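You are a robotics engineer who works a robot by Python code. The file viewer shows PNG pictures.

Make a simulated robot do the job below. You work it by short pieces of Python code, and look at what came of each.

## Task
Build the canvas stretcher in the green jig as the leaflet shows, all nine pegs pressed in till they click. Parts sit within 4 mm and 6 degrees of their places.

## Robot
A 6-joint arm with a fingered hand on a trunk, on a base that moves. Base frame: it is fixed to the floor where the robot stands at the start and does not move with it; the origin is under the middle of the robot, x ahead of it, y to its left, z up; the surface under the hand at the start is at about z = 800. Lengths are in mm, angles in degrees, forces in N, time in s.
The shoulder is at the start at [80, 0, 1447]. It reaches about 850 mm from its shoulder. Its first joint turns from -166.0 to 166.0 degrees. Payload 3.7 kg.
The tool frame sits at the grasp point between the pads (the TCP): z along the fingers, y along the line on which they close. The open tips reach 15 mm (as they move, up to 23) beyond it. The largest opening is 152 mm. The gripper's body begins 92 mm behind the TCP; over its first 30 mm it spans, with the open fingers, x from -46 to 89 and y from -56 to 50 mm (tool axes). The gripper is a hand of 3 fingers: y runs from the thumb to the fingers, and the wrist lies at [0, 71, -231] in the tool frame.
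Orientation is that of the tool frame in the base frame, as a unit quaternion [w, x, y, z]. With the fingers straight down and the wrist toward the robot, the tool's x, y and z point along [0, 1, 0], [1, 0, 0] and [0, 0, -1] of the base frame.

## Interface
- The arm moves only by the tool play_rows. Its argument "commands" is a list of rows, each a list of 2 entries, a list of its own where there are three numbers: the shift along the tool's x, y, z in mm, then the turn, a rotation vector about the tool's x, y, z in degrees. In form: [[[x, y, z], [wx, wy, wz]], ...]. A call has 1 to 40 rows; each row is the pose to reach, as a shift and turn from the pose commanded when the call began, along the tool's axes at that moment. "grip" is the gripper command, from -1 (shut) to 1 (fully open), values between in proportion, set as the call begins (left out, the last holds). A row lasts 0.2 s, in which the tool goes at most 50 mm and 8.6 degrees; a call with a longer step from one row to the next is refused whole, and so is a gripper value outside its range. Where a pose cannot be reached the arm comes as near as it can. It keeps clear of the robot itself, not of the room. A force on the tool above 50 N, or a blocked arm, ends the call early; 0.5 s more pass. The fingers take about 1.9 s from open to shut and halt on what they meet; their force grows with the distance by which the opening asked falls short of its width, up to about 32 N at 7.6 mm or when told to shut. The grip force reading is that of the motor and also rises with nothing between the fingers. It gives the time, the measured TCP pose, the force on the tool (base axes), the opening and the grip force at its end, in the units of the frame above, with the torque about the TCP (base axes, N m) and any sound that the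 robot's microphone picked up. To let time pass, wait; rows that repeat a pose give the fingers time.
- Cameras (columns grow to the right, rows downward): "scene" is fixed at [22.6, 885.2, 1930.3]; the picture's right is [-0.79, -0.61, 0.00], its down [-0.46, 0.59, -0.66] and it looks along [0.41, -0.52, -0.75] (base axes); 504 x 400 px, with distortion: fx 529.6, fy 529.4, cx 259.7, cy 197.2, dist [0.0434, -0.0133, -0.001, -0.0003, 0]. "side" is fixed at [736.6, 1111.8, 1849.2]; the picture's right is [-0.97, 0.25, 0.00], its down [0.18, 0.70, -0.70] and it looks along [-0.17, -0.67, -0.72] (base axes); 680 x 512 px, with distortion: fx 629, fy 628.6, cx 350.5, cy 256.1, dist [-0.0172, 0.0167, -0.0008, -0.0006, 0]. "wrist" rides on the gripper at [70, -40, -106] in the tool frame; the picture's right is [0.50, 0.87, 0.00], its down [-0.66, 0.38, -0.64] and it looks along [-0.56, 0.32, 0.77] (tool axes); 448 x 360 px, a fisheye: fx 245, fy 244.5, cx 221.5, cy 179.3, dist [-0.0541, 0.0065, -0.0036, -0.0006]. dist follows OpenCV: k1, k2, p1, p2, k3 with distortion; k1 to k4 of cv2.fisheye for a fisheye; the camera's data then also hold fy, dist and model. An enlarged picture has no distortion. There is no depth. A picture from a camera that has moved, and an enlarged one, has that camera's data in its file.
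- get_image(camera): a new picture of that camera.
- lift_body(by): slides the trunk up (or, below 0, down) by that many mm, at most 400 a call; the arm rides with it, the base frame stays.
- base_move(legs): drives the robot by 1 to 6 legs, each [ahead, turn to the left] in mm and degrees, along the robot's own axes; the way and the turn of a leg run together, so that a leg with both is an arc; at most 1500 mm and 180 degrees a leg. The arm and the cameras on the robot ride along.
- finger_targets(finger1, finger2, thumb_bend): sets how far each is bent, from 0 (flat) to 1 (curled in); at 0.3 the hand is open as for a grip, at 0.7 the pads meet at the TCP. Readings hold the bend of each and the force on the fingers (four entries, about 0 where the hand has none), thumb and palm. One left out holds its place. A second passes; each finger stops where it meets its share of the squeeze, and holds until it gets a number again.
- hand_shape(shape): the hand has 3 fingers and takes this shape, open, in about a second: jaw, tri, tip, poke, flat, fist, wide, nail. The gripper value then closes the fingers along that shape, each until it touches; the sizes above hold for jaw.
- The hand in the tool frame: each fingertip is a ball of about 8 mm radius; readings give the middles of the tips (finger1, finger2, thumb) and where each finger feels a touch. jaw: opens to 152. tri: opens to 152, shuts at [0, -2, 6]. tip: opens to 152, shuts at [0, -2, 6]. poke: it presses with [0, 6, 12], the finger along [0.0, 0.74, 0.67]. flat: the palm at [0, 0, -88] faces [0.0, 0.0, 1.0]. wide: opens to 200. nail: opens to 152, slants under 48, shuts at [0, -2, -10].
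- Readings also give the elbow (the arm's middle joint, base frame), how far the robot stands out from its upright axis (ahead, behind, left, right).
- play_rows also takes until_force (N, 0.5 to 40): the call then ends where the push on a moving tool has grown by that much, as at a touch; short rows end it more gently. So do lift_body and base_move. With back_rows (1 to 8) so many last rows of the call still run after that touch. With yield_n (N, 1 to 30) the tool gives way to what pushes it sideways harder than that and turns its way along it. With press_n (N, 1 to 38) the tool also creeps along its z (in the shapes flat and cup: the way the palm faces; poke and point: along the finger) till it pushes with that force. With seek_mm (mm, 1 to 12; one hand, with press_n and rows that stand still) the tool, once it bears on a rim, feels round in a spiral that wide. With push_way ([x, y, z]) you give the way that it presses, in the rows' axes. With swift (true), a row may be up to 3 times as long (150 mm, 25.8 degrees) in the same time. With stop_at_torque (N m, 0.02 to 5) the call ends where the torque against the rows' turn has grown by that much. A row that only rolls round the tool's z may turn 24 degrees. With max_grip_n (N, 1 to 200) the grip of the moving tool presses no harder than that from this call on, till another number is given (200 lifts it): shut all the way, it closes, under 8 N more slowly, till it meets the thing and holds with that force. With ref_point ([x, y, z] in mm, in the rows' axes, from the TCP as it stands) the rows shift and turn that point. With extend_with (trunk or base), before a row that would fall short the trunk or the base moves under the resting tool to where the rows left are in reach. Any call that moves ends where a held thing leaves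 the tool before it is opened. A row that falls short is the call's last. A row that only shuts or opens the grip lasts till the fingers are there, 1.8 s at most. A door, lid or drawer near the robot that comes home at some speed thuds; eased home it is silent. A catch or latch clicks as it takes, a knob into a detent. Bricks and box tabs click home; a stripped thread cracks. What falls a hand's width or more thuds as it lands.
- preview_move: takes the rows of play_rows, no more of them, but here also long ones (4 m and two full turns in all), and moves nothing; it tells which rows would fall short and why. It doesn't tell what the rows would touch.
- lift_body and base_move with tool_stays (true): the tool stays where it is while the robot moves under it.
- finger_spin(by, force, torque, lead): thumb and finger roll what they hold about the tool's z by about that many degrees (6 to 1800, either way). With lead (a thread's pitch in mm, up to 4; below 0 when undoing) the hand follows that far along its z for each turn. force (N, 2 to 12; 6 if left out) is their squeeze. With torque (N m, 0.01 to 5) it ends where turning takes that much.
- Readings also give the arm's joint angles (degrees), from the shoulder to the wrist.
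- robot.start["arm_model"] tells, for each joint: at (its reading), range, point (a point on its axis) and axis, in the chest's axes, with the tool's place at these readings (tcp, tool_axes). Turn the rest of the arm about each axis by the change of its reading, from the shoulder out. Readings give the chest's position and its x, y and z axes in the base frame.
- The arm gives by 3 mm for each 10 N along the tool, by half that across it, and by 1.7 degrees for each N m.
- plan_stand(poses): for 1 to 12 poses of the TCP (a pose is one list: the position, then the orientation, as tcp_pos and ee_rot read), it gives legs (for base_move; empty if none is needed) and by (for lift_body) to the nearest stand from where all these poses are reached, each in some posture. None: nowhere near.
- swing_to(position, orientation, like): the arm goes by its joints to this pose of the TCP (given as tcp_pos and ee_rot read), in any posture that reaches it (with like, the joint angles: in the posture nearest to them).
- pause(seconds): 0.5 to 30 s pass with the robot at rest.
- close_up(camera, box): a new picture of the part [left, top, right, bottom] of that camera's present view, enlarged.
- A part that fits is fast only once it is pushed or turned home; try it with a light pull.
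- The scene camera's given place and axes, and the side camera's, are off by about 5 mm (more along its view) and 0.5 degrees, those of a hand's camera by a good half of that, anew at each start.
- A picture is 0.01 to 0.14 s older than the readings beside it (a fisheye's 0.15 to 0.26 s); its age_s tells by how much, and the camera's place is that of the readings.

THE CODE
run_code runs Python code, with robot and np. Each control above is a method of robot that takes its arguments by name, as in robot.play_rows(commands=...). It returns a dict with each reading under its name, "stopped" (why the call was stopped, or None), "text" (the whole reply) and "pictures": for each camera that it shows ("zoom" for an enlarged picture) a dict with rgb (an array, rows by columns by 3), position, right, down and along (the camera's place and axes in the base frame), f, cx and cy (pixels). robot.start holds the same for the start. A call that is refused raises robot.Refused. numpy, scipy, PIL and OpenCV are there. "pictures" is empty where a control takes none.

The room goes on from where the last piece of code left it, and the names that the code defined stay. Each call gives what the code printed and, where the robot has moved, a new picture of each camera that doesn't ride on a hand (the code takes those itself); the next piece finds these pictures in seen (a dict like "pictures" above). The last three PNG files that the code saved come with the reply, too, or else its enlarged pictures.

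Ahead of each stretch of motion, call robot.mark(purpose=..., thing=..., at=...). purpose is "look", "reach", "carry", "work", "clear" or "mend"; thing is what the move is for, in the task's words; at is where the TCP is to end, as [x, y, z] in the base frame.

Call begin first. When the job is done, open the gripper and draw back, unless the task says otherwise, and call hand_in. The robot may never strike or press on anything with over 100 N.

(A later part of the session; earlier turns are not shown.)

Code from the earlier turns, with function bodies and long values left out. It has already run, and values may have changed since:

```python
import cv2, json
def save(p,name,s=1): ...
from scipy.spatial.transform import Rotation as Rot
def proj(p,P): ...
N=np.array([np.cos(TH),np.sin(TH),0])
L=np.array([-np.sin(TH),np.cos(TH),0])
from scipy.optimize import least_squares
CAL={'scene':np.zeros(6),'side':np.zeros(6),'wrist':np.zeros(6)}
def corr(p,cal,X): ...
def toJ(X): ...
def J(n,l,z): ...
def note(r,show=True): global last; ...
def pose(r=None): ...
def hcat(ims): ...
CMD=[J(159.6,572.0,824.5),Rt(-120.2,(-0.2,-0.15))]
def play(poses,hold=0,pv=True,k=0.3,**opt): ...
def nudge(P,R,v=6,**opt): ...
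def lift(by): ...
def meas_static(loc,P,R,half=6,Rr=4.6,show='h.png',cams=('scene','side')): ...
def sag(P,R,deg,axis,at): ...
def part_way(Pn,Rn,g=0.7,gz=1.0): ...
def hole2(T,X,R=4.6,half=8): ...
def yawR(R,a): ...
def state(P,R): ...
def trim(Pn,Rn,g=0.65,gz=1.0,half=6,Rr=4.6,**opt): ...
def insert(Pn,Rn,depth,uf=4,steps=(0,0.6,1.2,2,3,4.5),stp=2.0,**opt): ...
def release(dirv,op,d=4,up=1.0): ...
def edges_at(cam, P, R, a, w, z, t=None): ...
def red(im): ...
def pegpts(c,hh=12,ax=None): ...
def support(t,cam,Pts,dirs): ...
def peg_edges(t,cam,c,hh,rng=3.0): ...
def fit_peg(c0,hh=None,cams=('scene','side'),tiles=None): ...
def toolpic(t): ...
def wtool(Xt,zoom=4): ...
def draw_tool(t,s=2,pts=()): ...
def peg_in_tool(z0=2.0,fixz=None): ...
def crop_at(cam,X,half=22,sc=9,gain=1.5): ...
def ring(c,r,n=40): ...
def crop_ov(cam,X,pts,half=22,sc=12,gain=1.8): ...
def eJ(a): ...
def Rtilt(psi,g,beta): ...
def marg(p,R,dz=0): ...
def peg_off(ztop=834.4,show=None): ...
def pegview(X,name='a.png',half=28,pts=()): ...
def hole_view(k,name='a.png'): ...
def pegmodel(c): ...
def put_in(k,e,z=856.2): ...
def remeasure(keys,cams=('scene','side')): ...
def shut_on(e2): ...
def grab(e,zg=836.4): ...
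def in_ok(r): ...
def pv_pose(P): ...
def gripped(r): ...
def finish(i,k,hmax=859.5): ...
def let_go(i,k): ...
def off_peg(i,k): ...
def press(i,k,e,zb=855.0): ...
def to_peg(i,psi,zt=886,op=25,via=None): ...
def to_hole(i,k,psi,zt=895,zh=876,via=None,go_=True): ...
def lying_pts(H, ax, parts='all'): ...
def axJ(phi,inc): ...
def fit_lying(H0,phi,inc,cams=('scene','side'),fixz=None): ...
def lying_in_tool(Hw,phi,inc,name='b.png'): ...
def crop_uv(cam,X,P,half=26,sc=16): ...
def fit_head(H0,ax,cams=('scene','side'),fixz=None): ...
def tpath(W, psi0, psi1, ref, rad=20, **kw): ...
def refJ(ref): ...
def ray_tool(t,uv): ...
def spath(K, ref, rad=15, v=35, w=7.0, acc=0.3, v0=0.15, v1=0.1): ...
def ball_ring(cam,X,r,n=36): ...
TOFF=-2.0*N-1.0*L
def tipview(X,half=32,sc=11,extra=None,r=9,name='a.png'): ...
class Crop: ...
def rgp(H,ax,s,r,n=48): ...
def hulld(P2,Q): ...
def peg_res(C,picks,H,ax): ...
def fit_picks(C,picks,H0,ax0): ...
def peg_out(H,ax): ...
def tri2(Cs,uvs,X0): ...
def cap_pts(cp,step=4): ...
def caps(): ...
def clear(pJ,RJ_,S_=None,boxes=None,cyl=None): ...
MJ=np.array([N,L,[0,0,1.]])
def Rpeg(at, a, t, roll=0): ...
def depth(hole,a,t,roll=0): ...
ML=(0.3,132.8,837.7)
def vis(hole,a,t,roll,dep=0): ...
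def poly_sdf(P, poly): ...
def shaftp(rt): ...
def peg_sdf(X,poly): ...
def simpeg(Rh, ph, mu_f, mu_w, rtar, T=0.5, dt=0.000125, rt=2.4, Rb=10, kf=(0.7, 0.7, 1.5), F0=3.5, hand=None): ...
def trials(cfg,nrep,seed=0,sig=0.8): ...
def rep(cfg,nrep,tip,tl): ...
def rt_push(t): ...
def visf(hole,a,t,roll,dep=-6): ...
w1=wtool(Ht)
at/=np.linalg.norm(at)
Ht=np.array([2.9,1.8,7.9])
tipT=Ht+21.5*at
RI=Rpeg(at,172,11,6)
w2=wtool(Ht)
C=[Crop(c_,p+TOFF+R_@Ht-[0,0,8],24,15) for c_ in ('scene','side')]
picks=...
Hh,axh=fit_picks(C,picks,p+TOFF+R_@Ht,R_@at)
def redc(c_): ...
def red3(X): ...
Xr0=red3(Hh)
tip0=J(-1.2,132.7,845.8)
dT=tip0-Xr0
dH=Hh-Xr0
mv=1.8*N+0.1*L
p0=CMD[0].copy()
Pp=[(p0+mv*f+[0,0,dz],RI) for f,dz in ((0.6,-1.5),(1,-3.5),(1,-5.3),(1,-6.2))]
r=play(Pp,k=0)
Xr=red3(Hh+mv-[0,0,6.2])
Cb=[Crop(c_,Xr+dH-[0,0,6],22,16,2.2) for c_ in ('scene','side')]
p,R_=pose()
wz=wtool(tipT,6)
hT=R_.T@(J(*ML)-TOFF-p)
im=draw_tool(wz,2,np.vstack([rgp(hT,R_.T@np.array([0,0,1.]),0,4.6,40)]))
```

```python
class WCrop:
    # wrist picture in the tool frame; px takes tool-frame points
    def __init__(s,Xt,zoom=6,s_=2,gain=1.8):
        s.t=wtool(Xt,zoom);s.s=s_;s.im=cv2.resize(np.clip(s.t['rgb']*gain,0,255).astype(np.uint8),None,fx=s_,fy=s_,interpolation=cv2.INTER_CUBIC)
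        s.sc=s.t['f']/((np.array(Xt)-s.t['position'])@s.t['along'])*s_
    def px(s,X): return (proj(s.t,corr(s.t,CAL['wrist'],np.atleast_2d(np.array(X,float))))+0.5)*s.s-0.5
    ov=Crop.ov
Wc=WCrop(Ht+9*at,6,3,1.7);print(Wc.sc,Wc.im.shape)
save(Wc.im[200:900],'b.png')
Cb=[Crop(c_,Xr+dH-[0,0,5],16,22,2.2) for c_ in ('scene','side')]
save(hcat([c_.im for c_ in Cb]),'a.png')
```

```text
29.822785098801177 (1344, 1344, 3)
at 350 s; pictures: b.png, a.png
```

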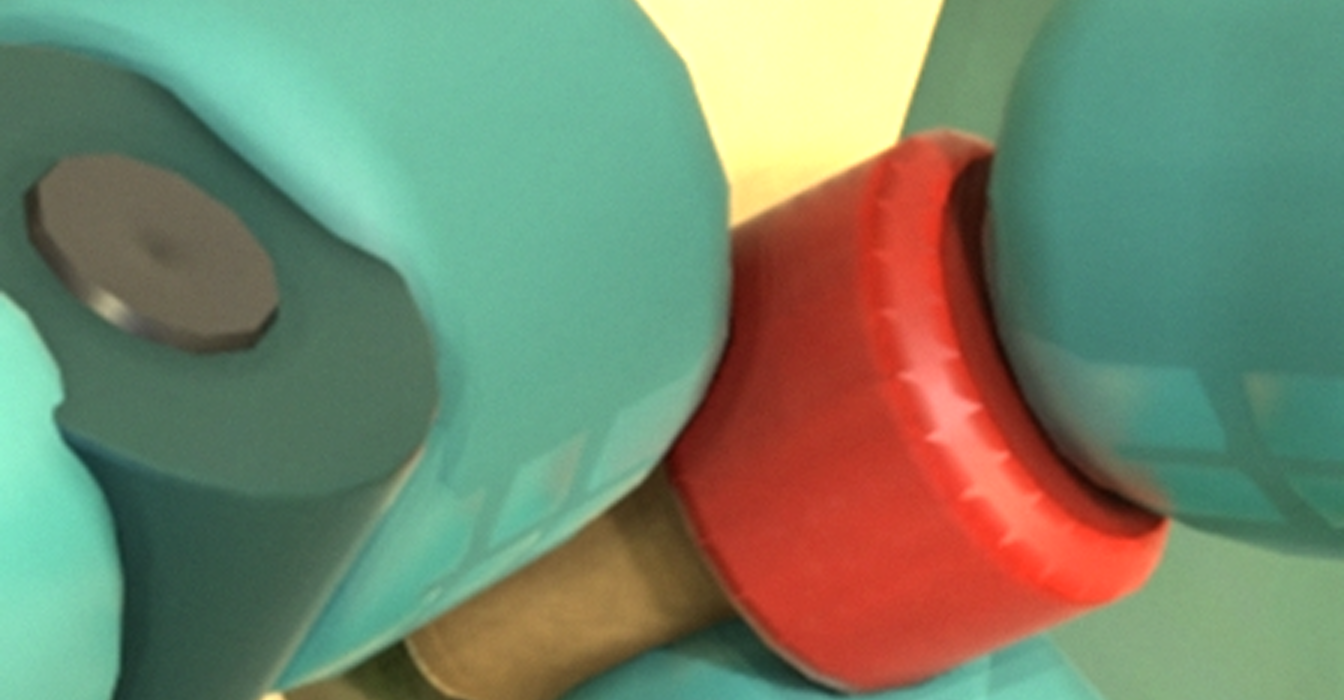

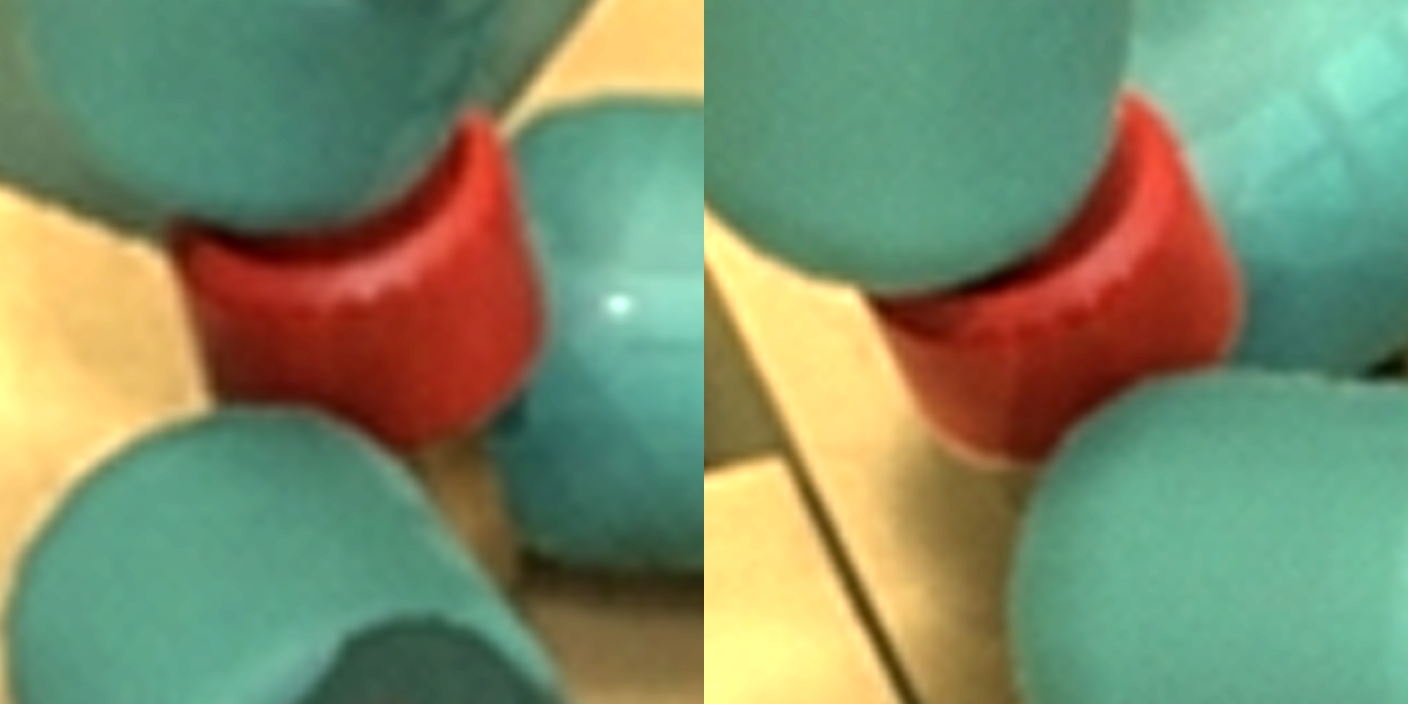

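```python
save(np.clip(Wc.im[700:1100,150:750]*1.2,0,255),'b.png',2)
```

```text
at 350 s; pictures: b.png
```

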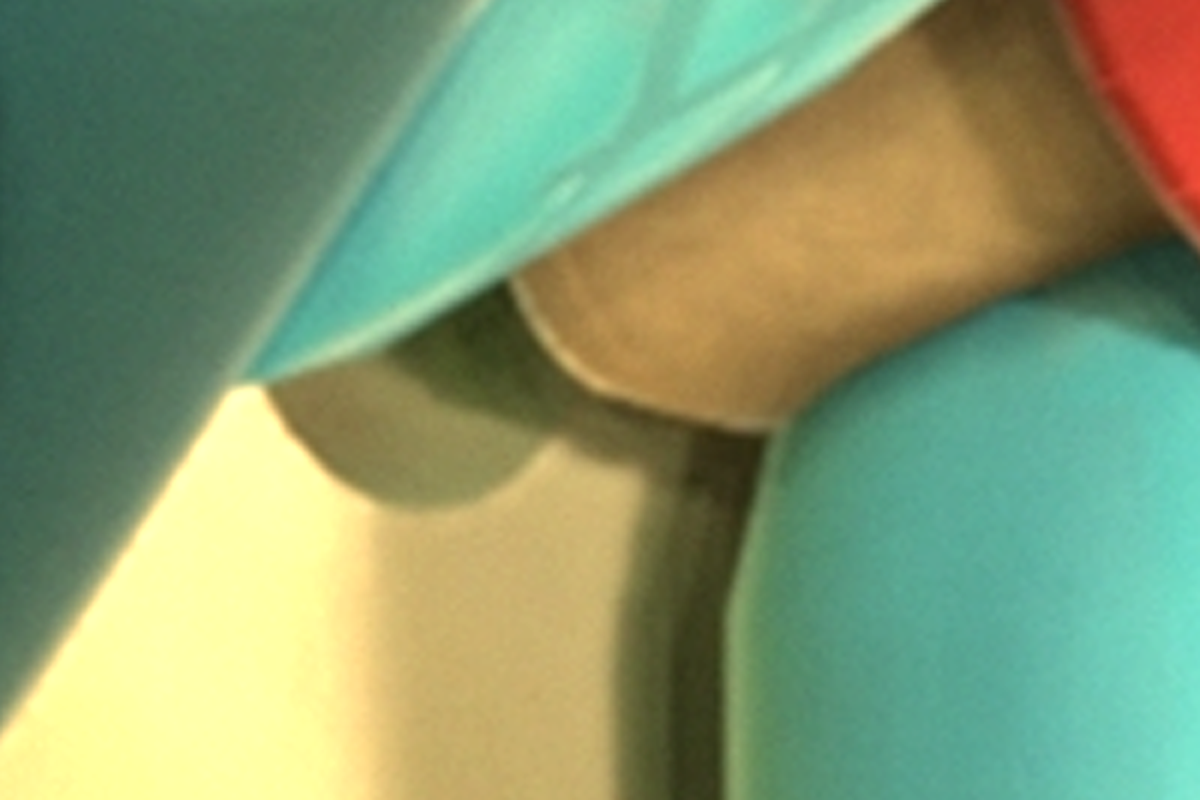

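```python
pkF=[dict(head=[(168,240),(185,300),(208,390),(482,108),(505,160),(528,240),(545,305),(530,370),(480,418),(420,447)],shaft=[(495,470),(512,540),(517,575)]),
     dict(head=[(162,295),(195,360),(228,425),(270,455),(330,464),(428,88),(470,135),(510,215),(538,285),(528,350)])]
pkW=dict(head=[(732,428),(820,382),(900,345),(940,329),(985,343),(1168,730),(1145,782),(1090,808),(1000,845),(900,883),(855,892),(668,670),(690,730),(735,807),(790,862)],shaft=[(725,820),(670,843),(406,840),(420,867),(445,892),(490,907),(532,915)])
pkH=[(282,894),(305,927),(335,950),(362,956),(395,946),(422,921)]
p,R_=pose();ez=np.array([0,0,1.])
def un(x):
    a=R_@at+x[3]*N/20+x[4]*L/20;return Xr+dH+x[:3],a/np.linalg.norm(a),p+TOFF+x[5:8]
def fres(x,wF=1,wH=1):
    H,a,pp=un(x)
    return np.r_[wF*peg_res(Cb,pkF,H,a),2*peg_res([Wc],[pkW],R_.T@(H-pp),R_.T@a),2*wH*hulld(Wc.px((rgp(J(*ML),ez,0,4.6,60)-pp)@R_),pkH)/Wc.sc,x[5:8]*0.1,x[:5]*0.01]
for wH in (0,1):
    s=least_squares(fres,np.zeros(8),loss='soft_l1',f_scale=0.3,kwargs=dict(wH=wH));H,a,pp=un(s.x)
    print(toJ(H).round(2),'tip',toJ(H+21.5*a).round(2),'axis',(MJ@a).round(3),(R_.T@a).round(3),'hand off',(MJ@s.x[5:8]).round(2));print(s.fun.round(1))
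Ht2,at2=R_.T@(H-pp),R_.T@a;print(Ht2)
save(Wc.ov(np.vstack([peg_out(Ht2,at2),(rgp(J(*ML),ez,0,4.6,60)-pp)@R_]))[250:1050],'b.png')
```

```text
[  5.71 132.39 859.86] tip [  0.94 130.74 838.96] axis [-0.222 -0.077 -0.972] [-0.901 -0.356  0.248] hand off [-0.82  2.02 -0.15]
[-0.  -0.2 -0.1  0.4 -0.3 -0.1 -0.1  0.  -0.  -0.1 -0.1 -0.1  0.3 -0.
 -0.2 -0.1  0.1  0.   0.  -0.3 -0.1  0.   0.1 -0.2 -0.  -0.2  0.1  0.
  0.3  0.2 -0.3 -0.3 -0.4  0.3 -0.1 -0.   0.2  0.4 -0.7 -0.8 -0.3 -0.2
  0.1  0.4  0.4  0.   0.   0.   0.  -0.  -0.  -0.1  0.2 -0.   0.   0.
  0.  -0.   0. ]
[  5.84 132.4  860.26] tip [  1.19 130.63 839.35] axis [-0.216 -0.082 -0.973] [-0.901 -0.352  0.254] hand off [-0.28  1.54 -0.17]
[-0.1 -0.2 -0.1  0.2 -0.3 -0.1 -0.   0.3  0.3  0.2 -0.1 -0.1  0.6 -0.1
 -0.3  0.   0.3  0.3 -0.1 -0.3 -0.   0.2  0.4 -0.3 -0.1 -0.3  0.1 -0.
  0.2  0.1 -0.4 -0.4 -0.5  0.1 -0.3 -0.2  0.   0.3 -0.8 -0.8 -0.4 -0.3
  0.1  0.3  0.3  0.2  0.2  0.2  0.1 -0.2 -0.3 -0.   0.1 -0.   0.   0.
  0.  -0.  -0. ]
[2.66673733 2.80729644 8.05485036]
at 350 s; pictures: b.png
```

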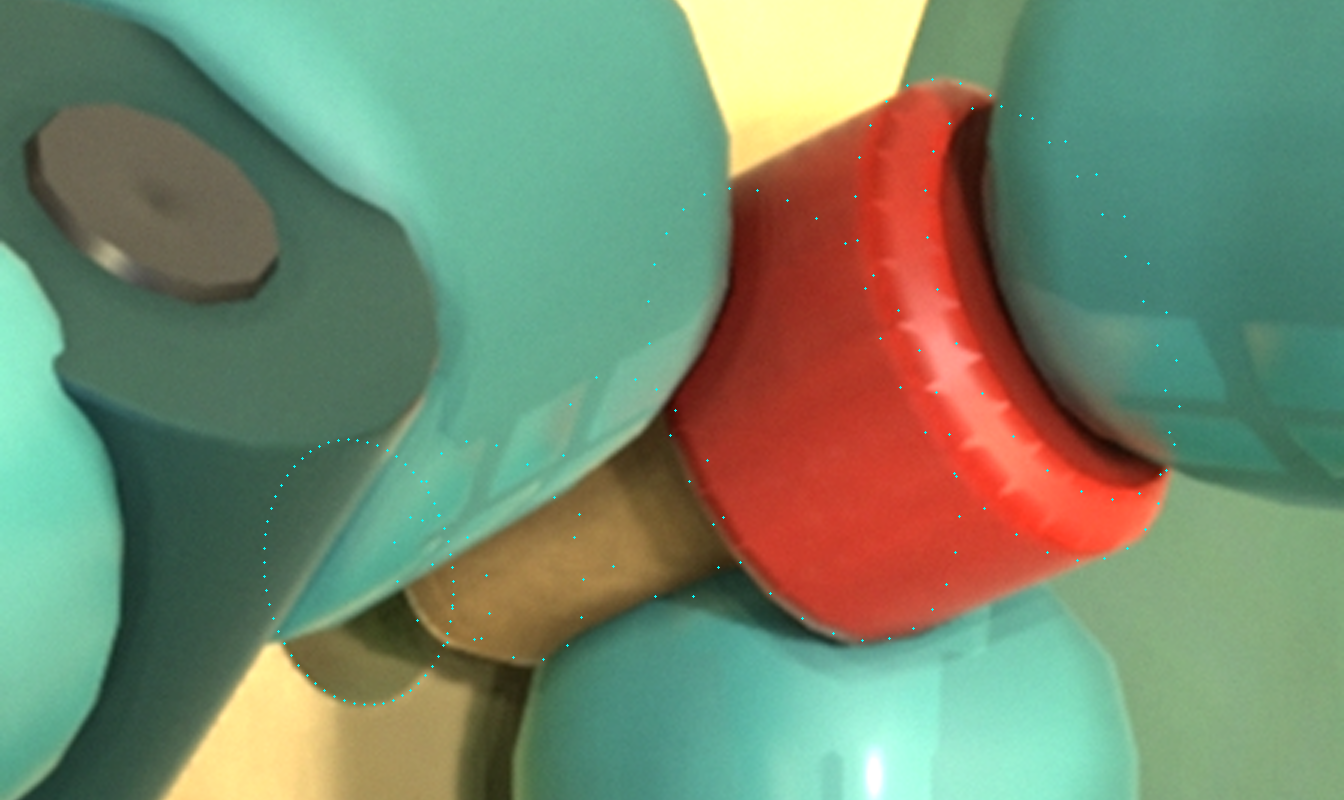

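```python
Xr1=red3(H);dT=H+21.5*a-Xr1;dH=H-Xr1;axh=a.copy()
mv=-0.6*N+2.0*L
p0=CMD[0].copy();Pp=[(p0+mv*f+[0,0,dz],RI) for f,dz in ((0.7,0),(1,-0.4),(1,-1.0))]
robot.mark(purpose='mend',thing='red peg, into the last hole',at=Pp[-1][0].round(1).tolist())
r=play(Pp,k=0)
def tipcheck(Xg):
    global Xr,Wc
    Xr=red3(Xg);print('tip',toJ(Xr+dT).round(2),'hole',ML)
    Cb=[Crop(c_,Xr+dH-[0,0,6],22,16,2.0) for c_ in ('scene','side')]
    save(hcat([c_.ov(np.vstack([peg_out(Xr+dH,axh),rgp(J(*ML),ez,0,4.6,24)])) for c_ in Cb]),'a.png')
    R_=pose()[1];pp=Xr+dH-R_@Ht2;Wc=WCrop(Ht+9*at,6,3,1.9)
    save(Wc.ov(np.vstack([peg_out(Ht2,at2),(rgp(J(*ML),ez,0,4.6,60)-pp)@R_]))[250:1100],'b.png')
tipcheck(H+mv-ez)
```

```text
areas [np.float64(139.3), np.float64(119.5)] res mm [-0.07  0.44 -0.2  -0.39]
t 351.2 J [4.400e-01 1.375e+02 8.601e+02] psi -72.57 tilt [-11.98 -62.44] F [-0.6, -0.6, 0.0] M [0.02, -0.03, 0.0] open 13.0 grip 3.9 [3.4, 3.6, 0.0, 0.0, 3.2, 0.0] chest 1371.2 q [63.6, -17.4, 0.0, 105.7, 52.0, -90.8, -5.7] STOP None {'touch': [[7.4, 5.1, 6.6], [-7.2, 4.8, 6.9], [-0.1, -7.2, 6.2]], "joints allow a turn about the tool's z of": [130.0, -70.0]}
   err [ 1.16 -1.63  0.53]
   areas [np.float64(139.5), np.float64(119.1)] res mm [-0.07  0.44 -0.2  -0.4 ]
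tip [  0.86 132.83 838.28] hole (0.3, 132.8, 837.7)
at 351 s; pictures: scene, side, a.png, b.png
```

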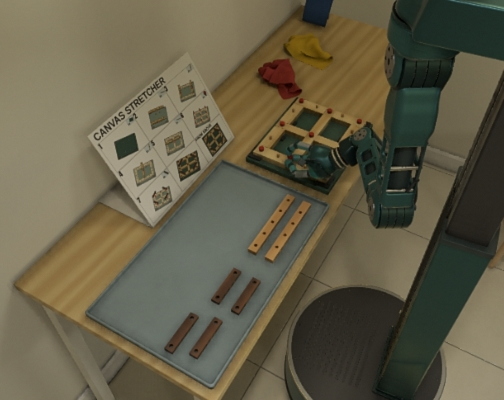

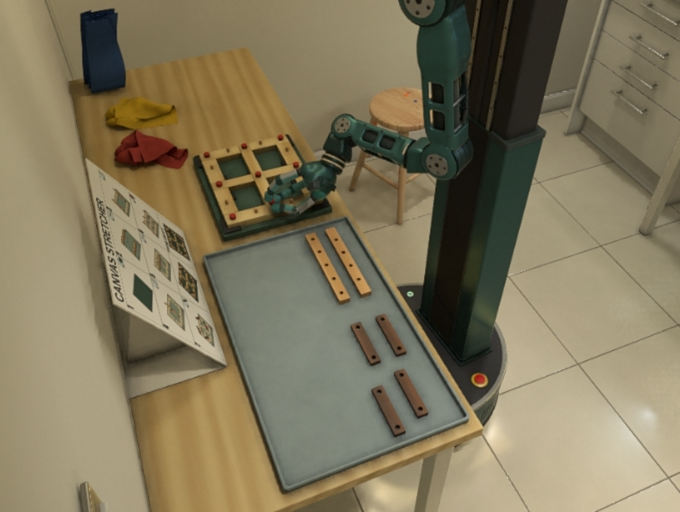

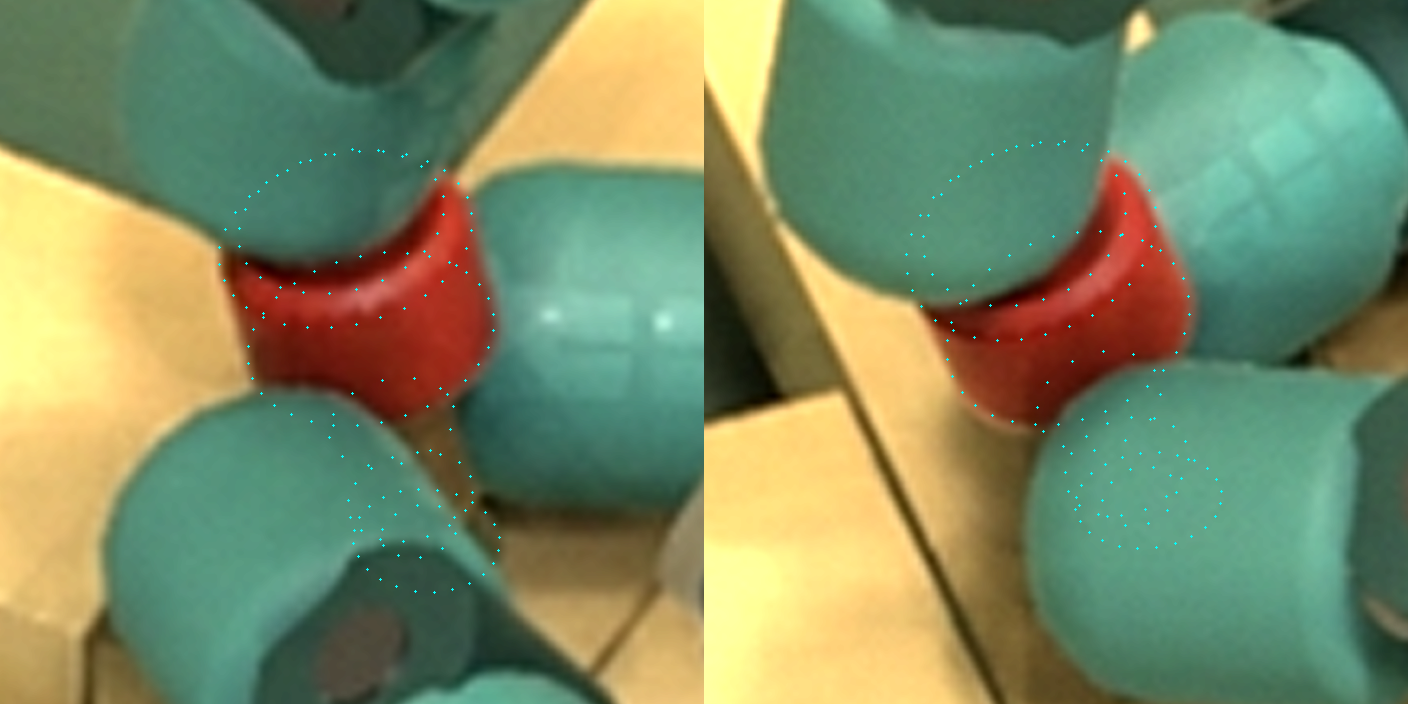

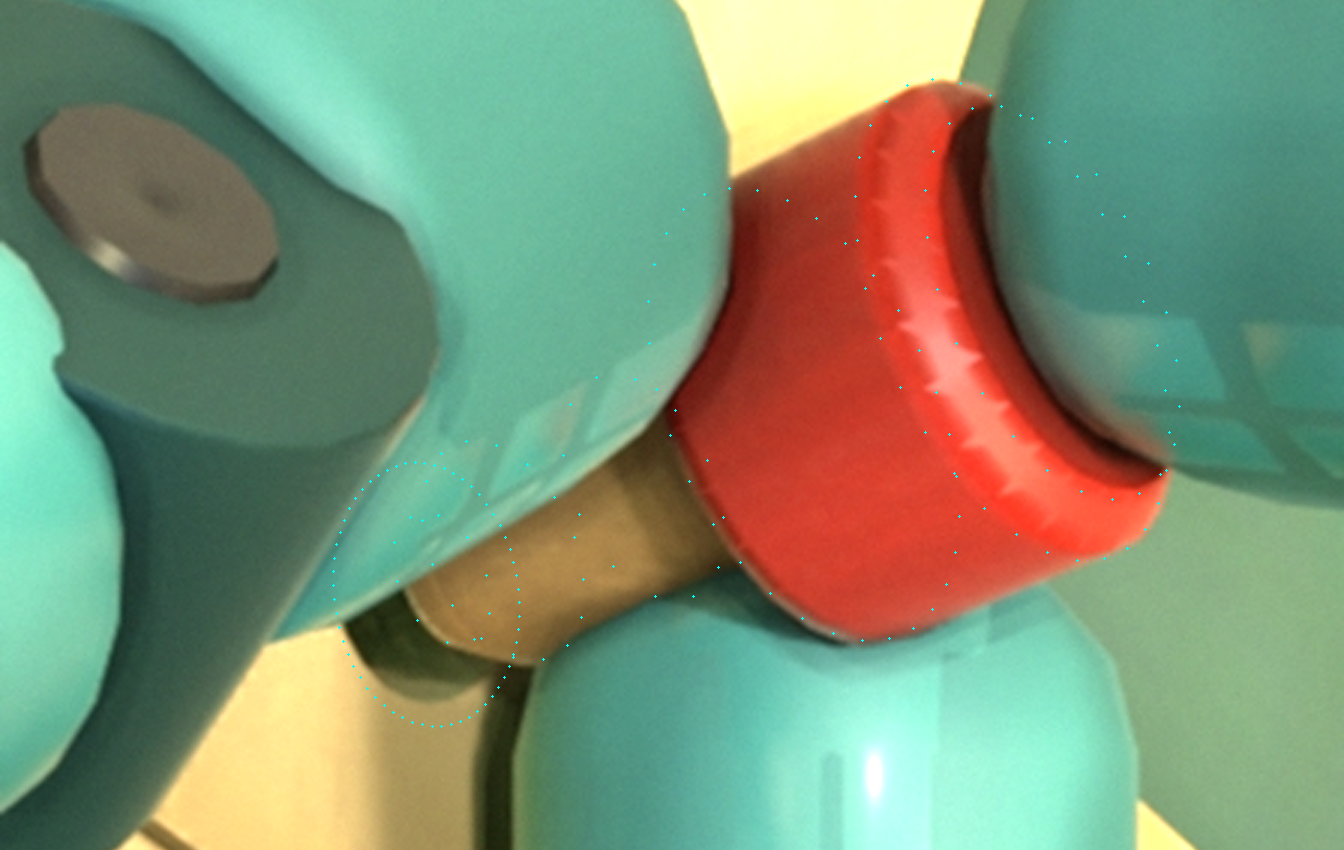

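```python
p0=CMD[0].copy();Pp=[(p0+[0,0,dz],RI) for dz in (-0.7,-1.4,-2.0,-2.6,-2.6)]
robot.mark(purpose='mend',thing='red peg, into the last hole',at=Pp[-1][0].round(1).tolist())
r=play(Pp,k=0,until_force=3)
print(r['fingertips'])
tipcheck(Xr+dH-2*ez)
```

```text
t 352.3 J [ -2.71 138.04 857.9 ] psi -72.40 tilt [-12.  -62.6] F [0.0, 0.4, 0.5] M [0.0, 0.01, 0.0] open 13.0 grip 4.1 [3.5, 4.1, 0.0, 0.1, 3.2, 0.1] chest 1371.2 q [63.9, -17.4, 0.0, 105.3, 52.0, -90.7, -6.2] STOP None {'touch': [[6.8, 4.9, 7.4], [-7.0, 4.8, 6.9], [0.4, -7.4, 6.2]], "joints allow a turn about the tool's z of": [130.0, -70.0]}
   err [-2.   -1.1   0.93]
[[13.1, 7.4, 5.6], [-12.3, 7.2, 6.2], [-0.1, -13.3, 5.7]]
   areas [np.float64(138.2), np.float64(119.3)] res mm [-0.08  0.46 -0.21 -0.41]
tip [  0.   132.3  836.17] hole (0.3, 132.8, 837.7)
at 352 s; pictures: scene, side, a.png, b.png
```

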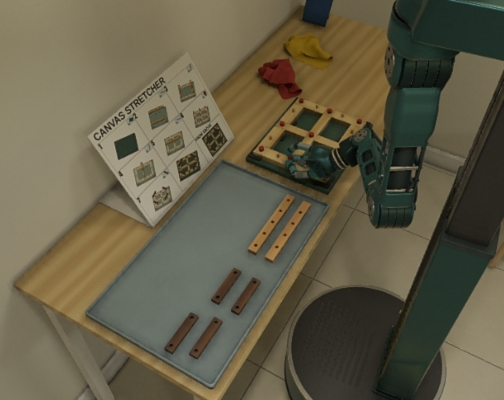

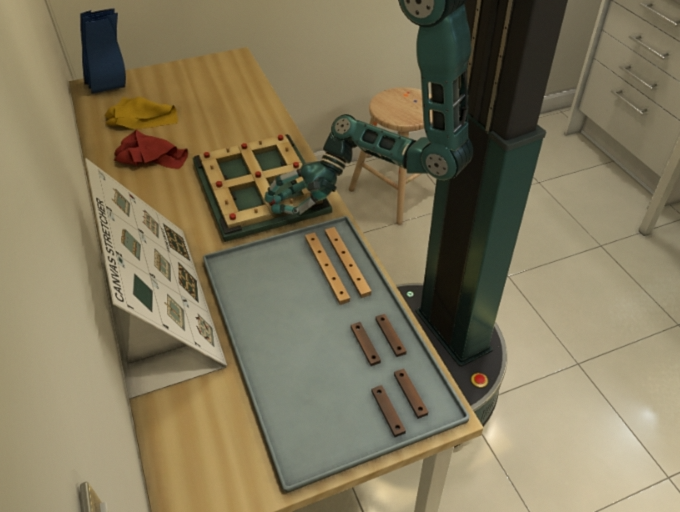

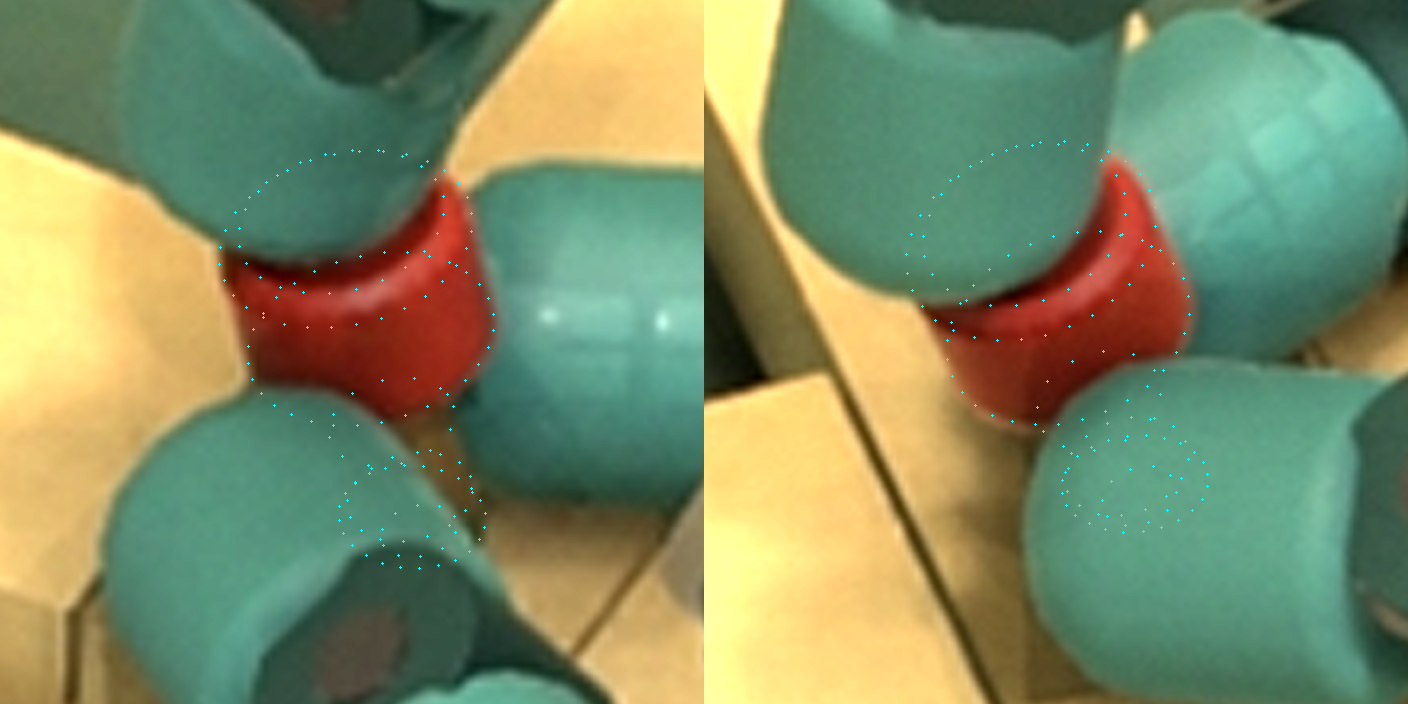

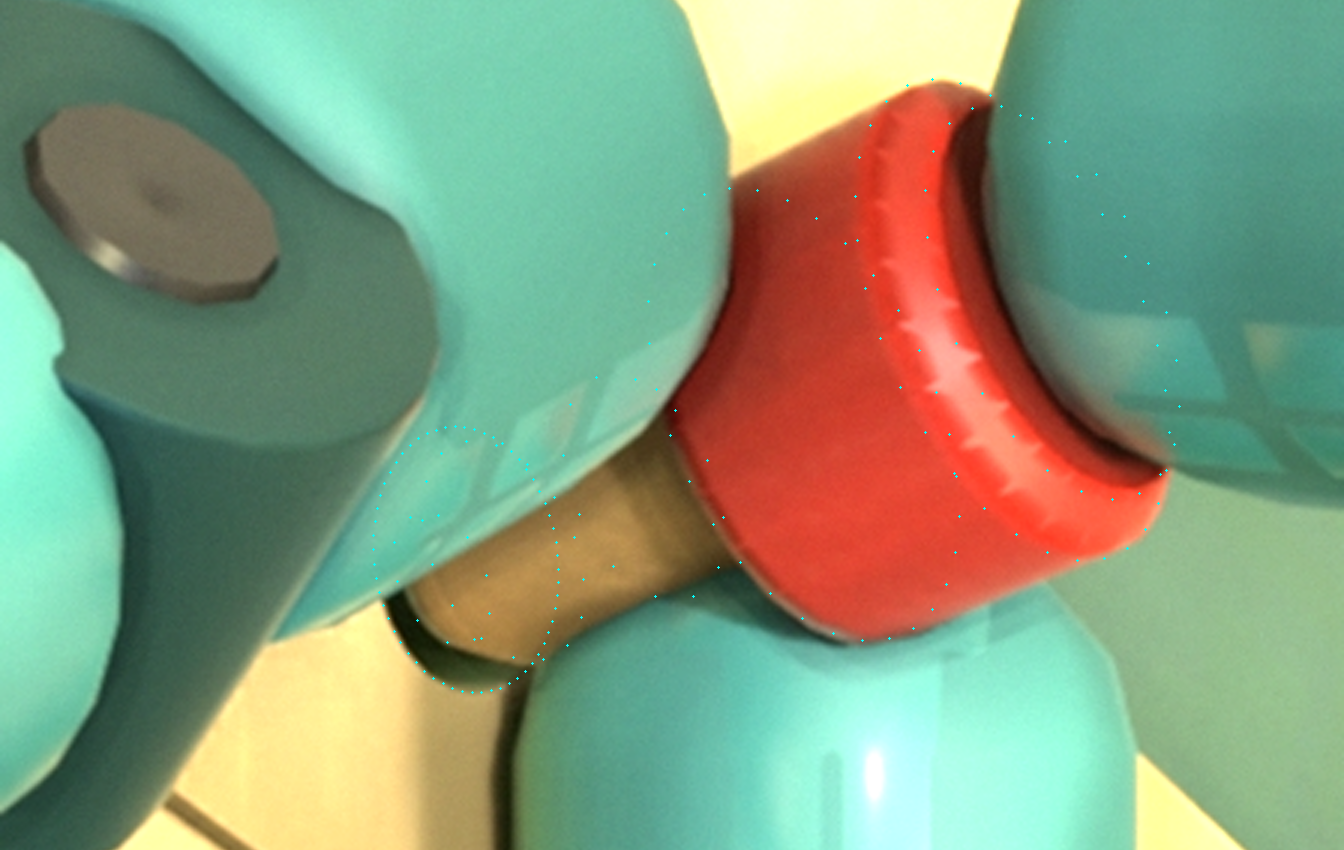

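```python
p0=CMD[0].copy();mv=0.3*N+0.4*L;Pp=[(p0+mv+[0,0,dz],RI) for dz in (-0.6,-1.2,-1.8,-2.4,-2.4)]
robot.mark(purpose='mend',thing='red peg, into the last hole',at=Pp[-1][0].round(1).tolist())
r=play(Pp,k=0,until_force=3)
print(r['fingertips'])
tipcheck(Xr+dH-2*ez)
```

```text
t 353.5 J [ -2.71 138.04 857.5 ] psi -72.43 tilt [-12.15 -62.35] F [0.2, -0.9, 2.2] M [-0.01, 0.02, 0.03] open 13.0 grip 3.9 [3.5, 5.7, 0.1, 0.0, 3.4, 0.1] chest 1371.2 q [63.8, -17.4, 0.0, 105.3, 51.9, -90.6, -6.2] STOP stopped in row 3: the force on the tool changed by as much as was asked; the commanded pose now lies on the row's line, as far along as the tool got {'touch': [[7.4, 5.5, 7.3], [-7.1, 4.8, 6.7], [0.4, -7.1, 5.3]], "joints allow a turn about the tool's z of": [130.0, -70.0], 'stopped in row 3': "the force on the tool changed by as much as was asked; the commanded pose now lies on the row's line, as far along as the tool got"}
[[13.1, 7.4, 5.6], [-12.3, 7.2, 6.2], [-0.1, -13.3, 5.7]]
   areas [np.float64(139.8), np.float64(120.0)] res mm [-0.07  0.43 -0.2  -0.39]
tip [9.0000e-02 1.3281e+02 8.3597e+02] hole (0.3, 132.8, 837.7)
at 354 s; pictures: scene, side, a.png, b.png
```

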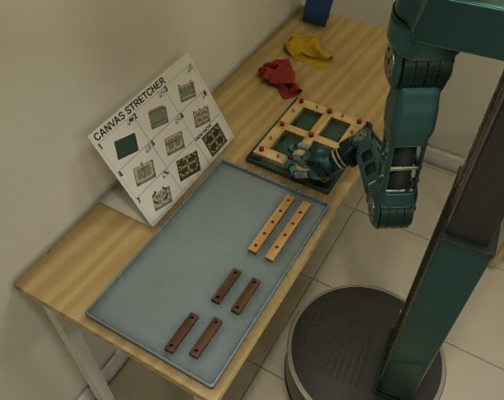

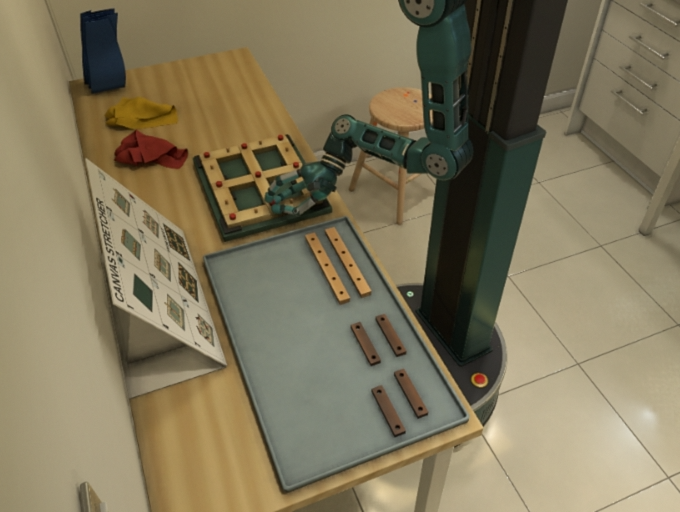

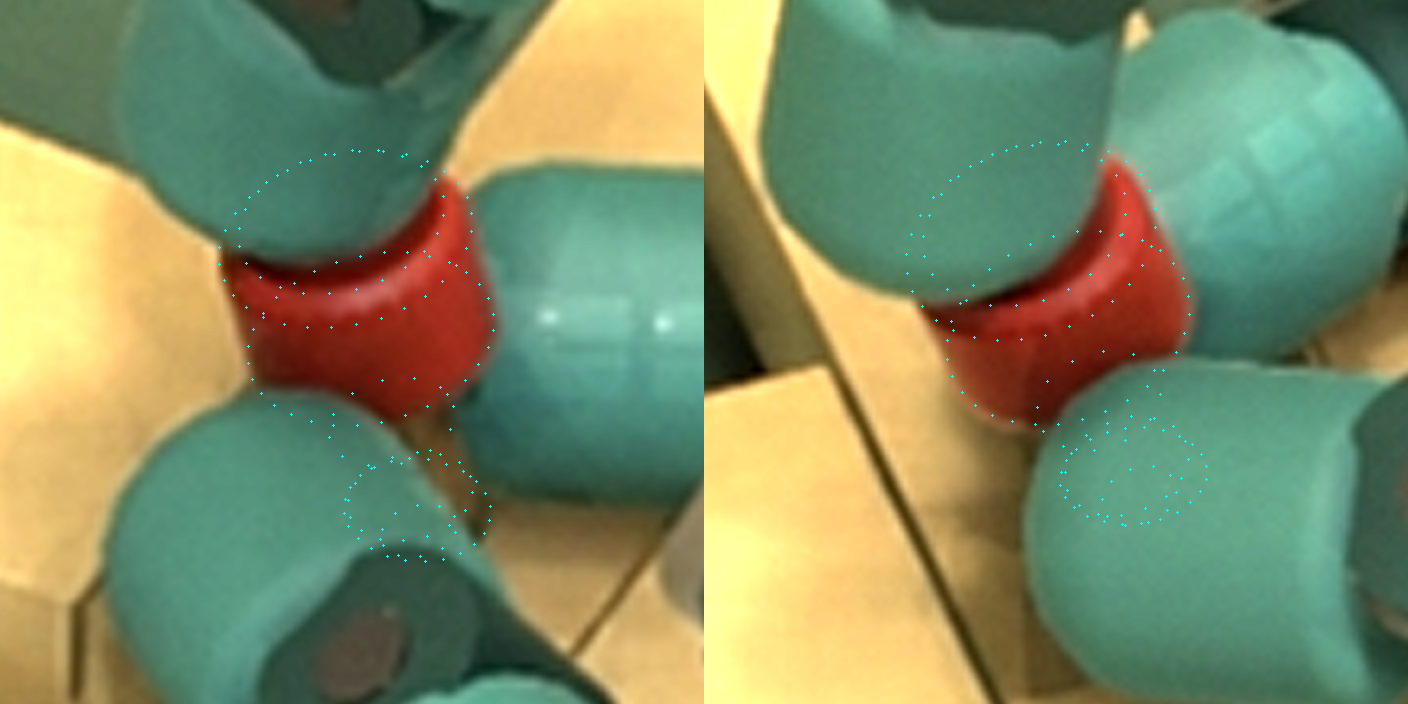

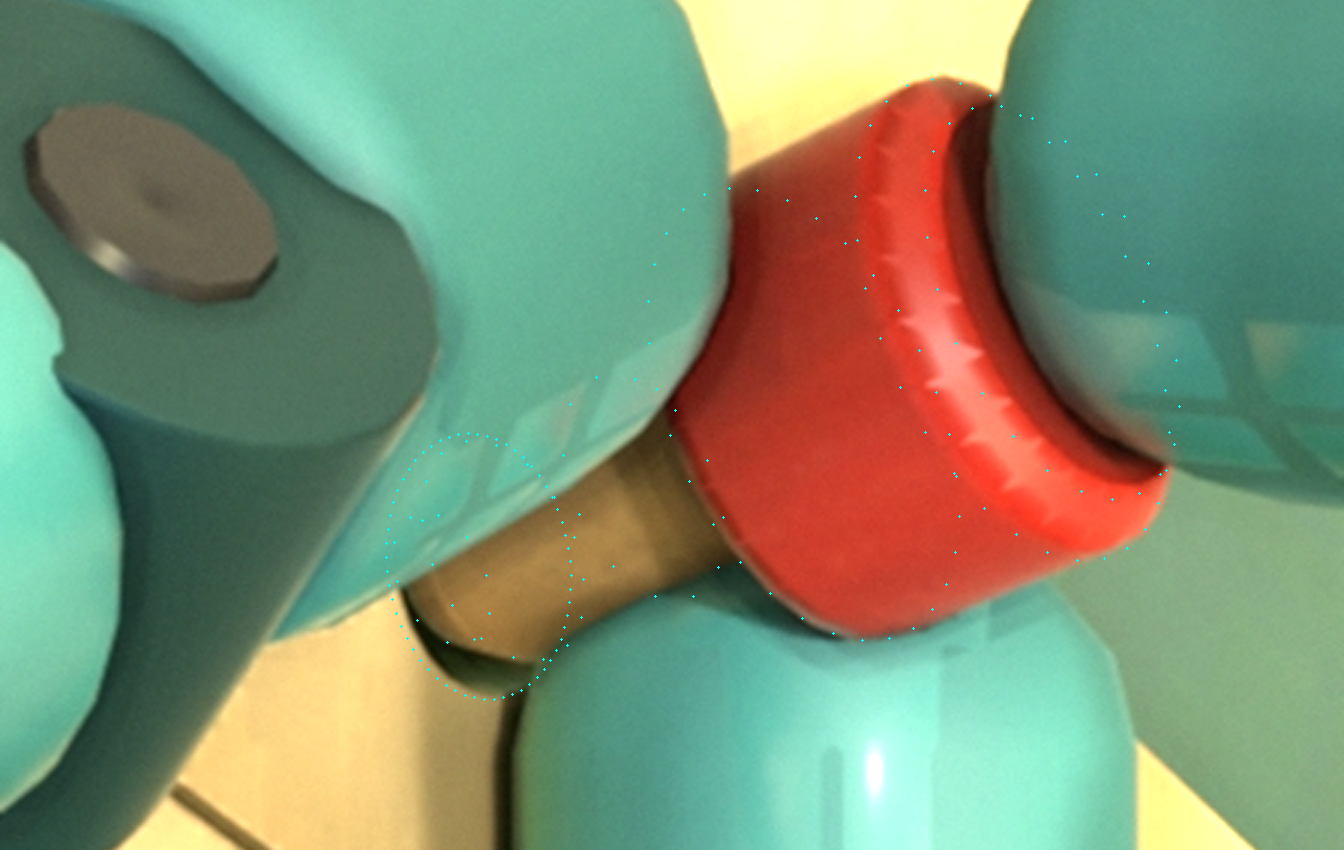

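```python
p0=CMD[0].copy();Pp=[(p0-0.5*L+[0,0,dz],CMD[1].copy()) for dz in (0.6,1.0)]
robot.mark(purpose='work',thing='red peg, into the last hole',at=Pp[-1][0].round(1).tolist())
r=play(Pp,k=0)
tipcheck(Xr+dH+ez)
tp=toJ(Xr+dT)
if tp[2]<837.6 and np.hypot(tp[0]-ML[0],tp[1]-ML[1])<1.5:
    r=note(robot.finger_targets(finger1=0.725,finger2=0.635,thumb_bend=0.645));print(r['fingertips'],r['bend'])
    Cb=[Crop(c_,J(ML[0]+3,ML[1],850),24,15,2.0) for c_ in ('scene','side')];save(hcat([c_.im for c_ in Cb]),'a.png')
    Wc=WCrop(Ht+9*at,4,2,1.7);save(Wc.im,'b.png')
```

```text
t 354.3 J [ -1.51 138.68 858.3 ] psi -72.43 tilt [-12.15 -62.35] F [0.1, -0.1, 0.3] M [-0.03, -0.02, 0.01] open 13.0 grip 3.9 [3.4, 4.5, 0.0, 0.1, 3.3, 0.1] chest 1371.2 q [63.6, -17.4, 0.0, 105.4, 52.0, -90.6, -6.0] STOP None {'touch': [[6.9, 5.2, 7.3], [-7.3, 5.4, 6.6], [-0.1, -7.1, 5.6]], "joints allow a turn about the tool's z of": [130.0, -70.0]}
   err [ 1.2   1.14 -0.2 ]
   areas [np.float64(139.5), np.float64(119.8)] res mm [-0.07  0.41 -0.18 -0.37]
tip [3.6000e-01 1.3305e+02 8.3630e+02] hole (0.3, 132.8, 837.7)
t 355.4 J [ -1.41 138.67 858.4 ] psi -72.43 tilt [-12.15 -62.35] F [0.8, -0.2, 0.2] M [0.01, 0.01, 0.0] open 12.6 grip 0.1 [0.1, 0.8, 0.1, 0.0, 0.1, 0.0] chest 1371.2 q [63.6, -17.4, 0.0, 105.4, 52.0, -90.5, -6.0] STOP None {'mean force': [-0.11, 0.07, 0.69], 'touch': [None, [-35.1, 10.1, -7.0], None]}
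[[11.0, 5.8, 5.6], [-14.8, 9.7, 6.5], [0.5, -19.0, 5.8]] [0.68, 0.65, 0.64]
at 355 s; pictures: scene, side, a.png, b.png
```

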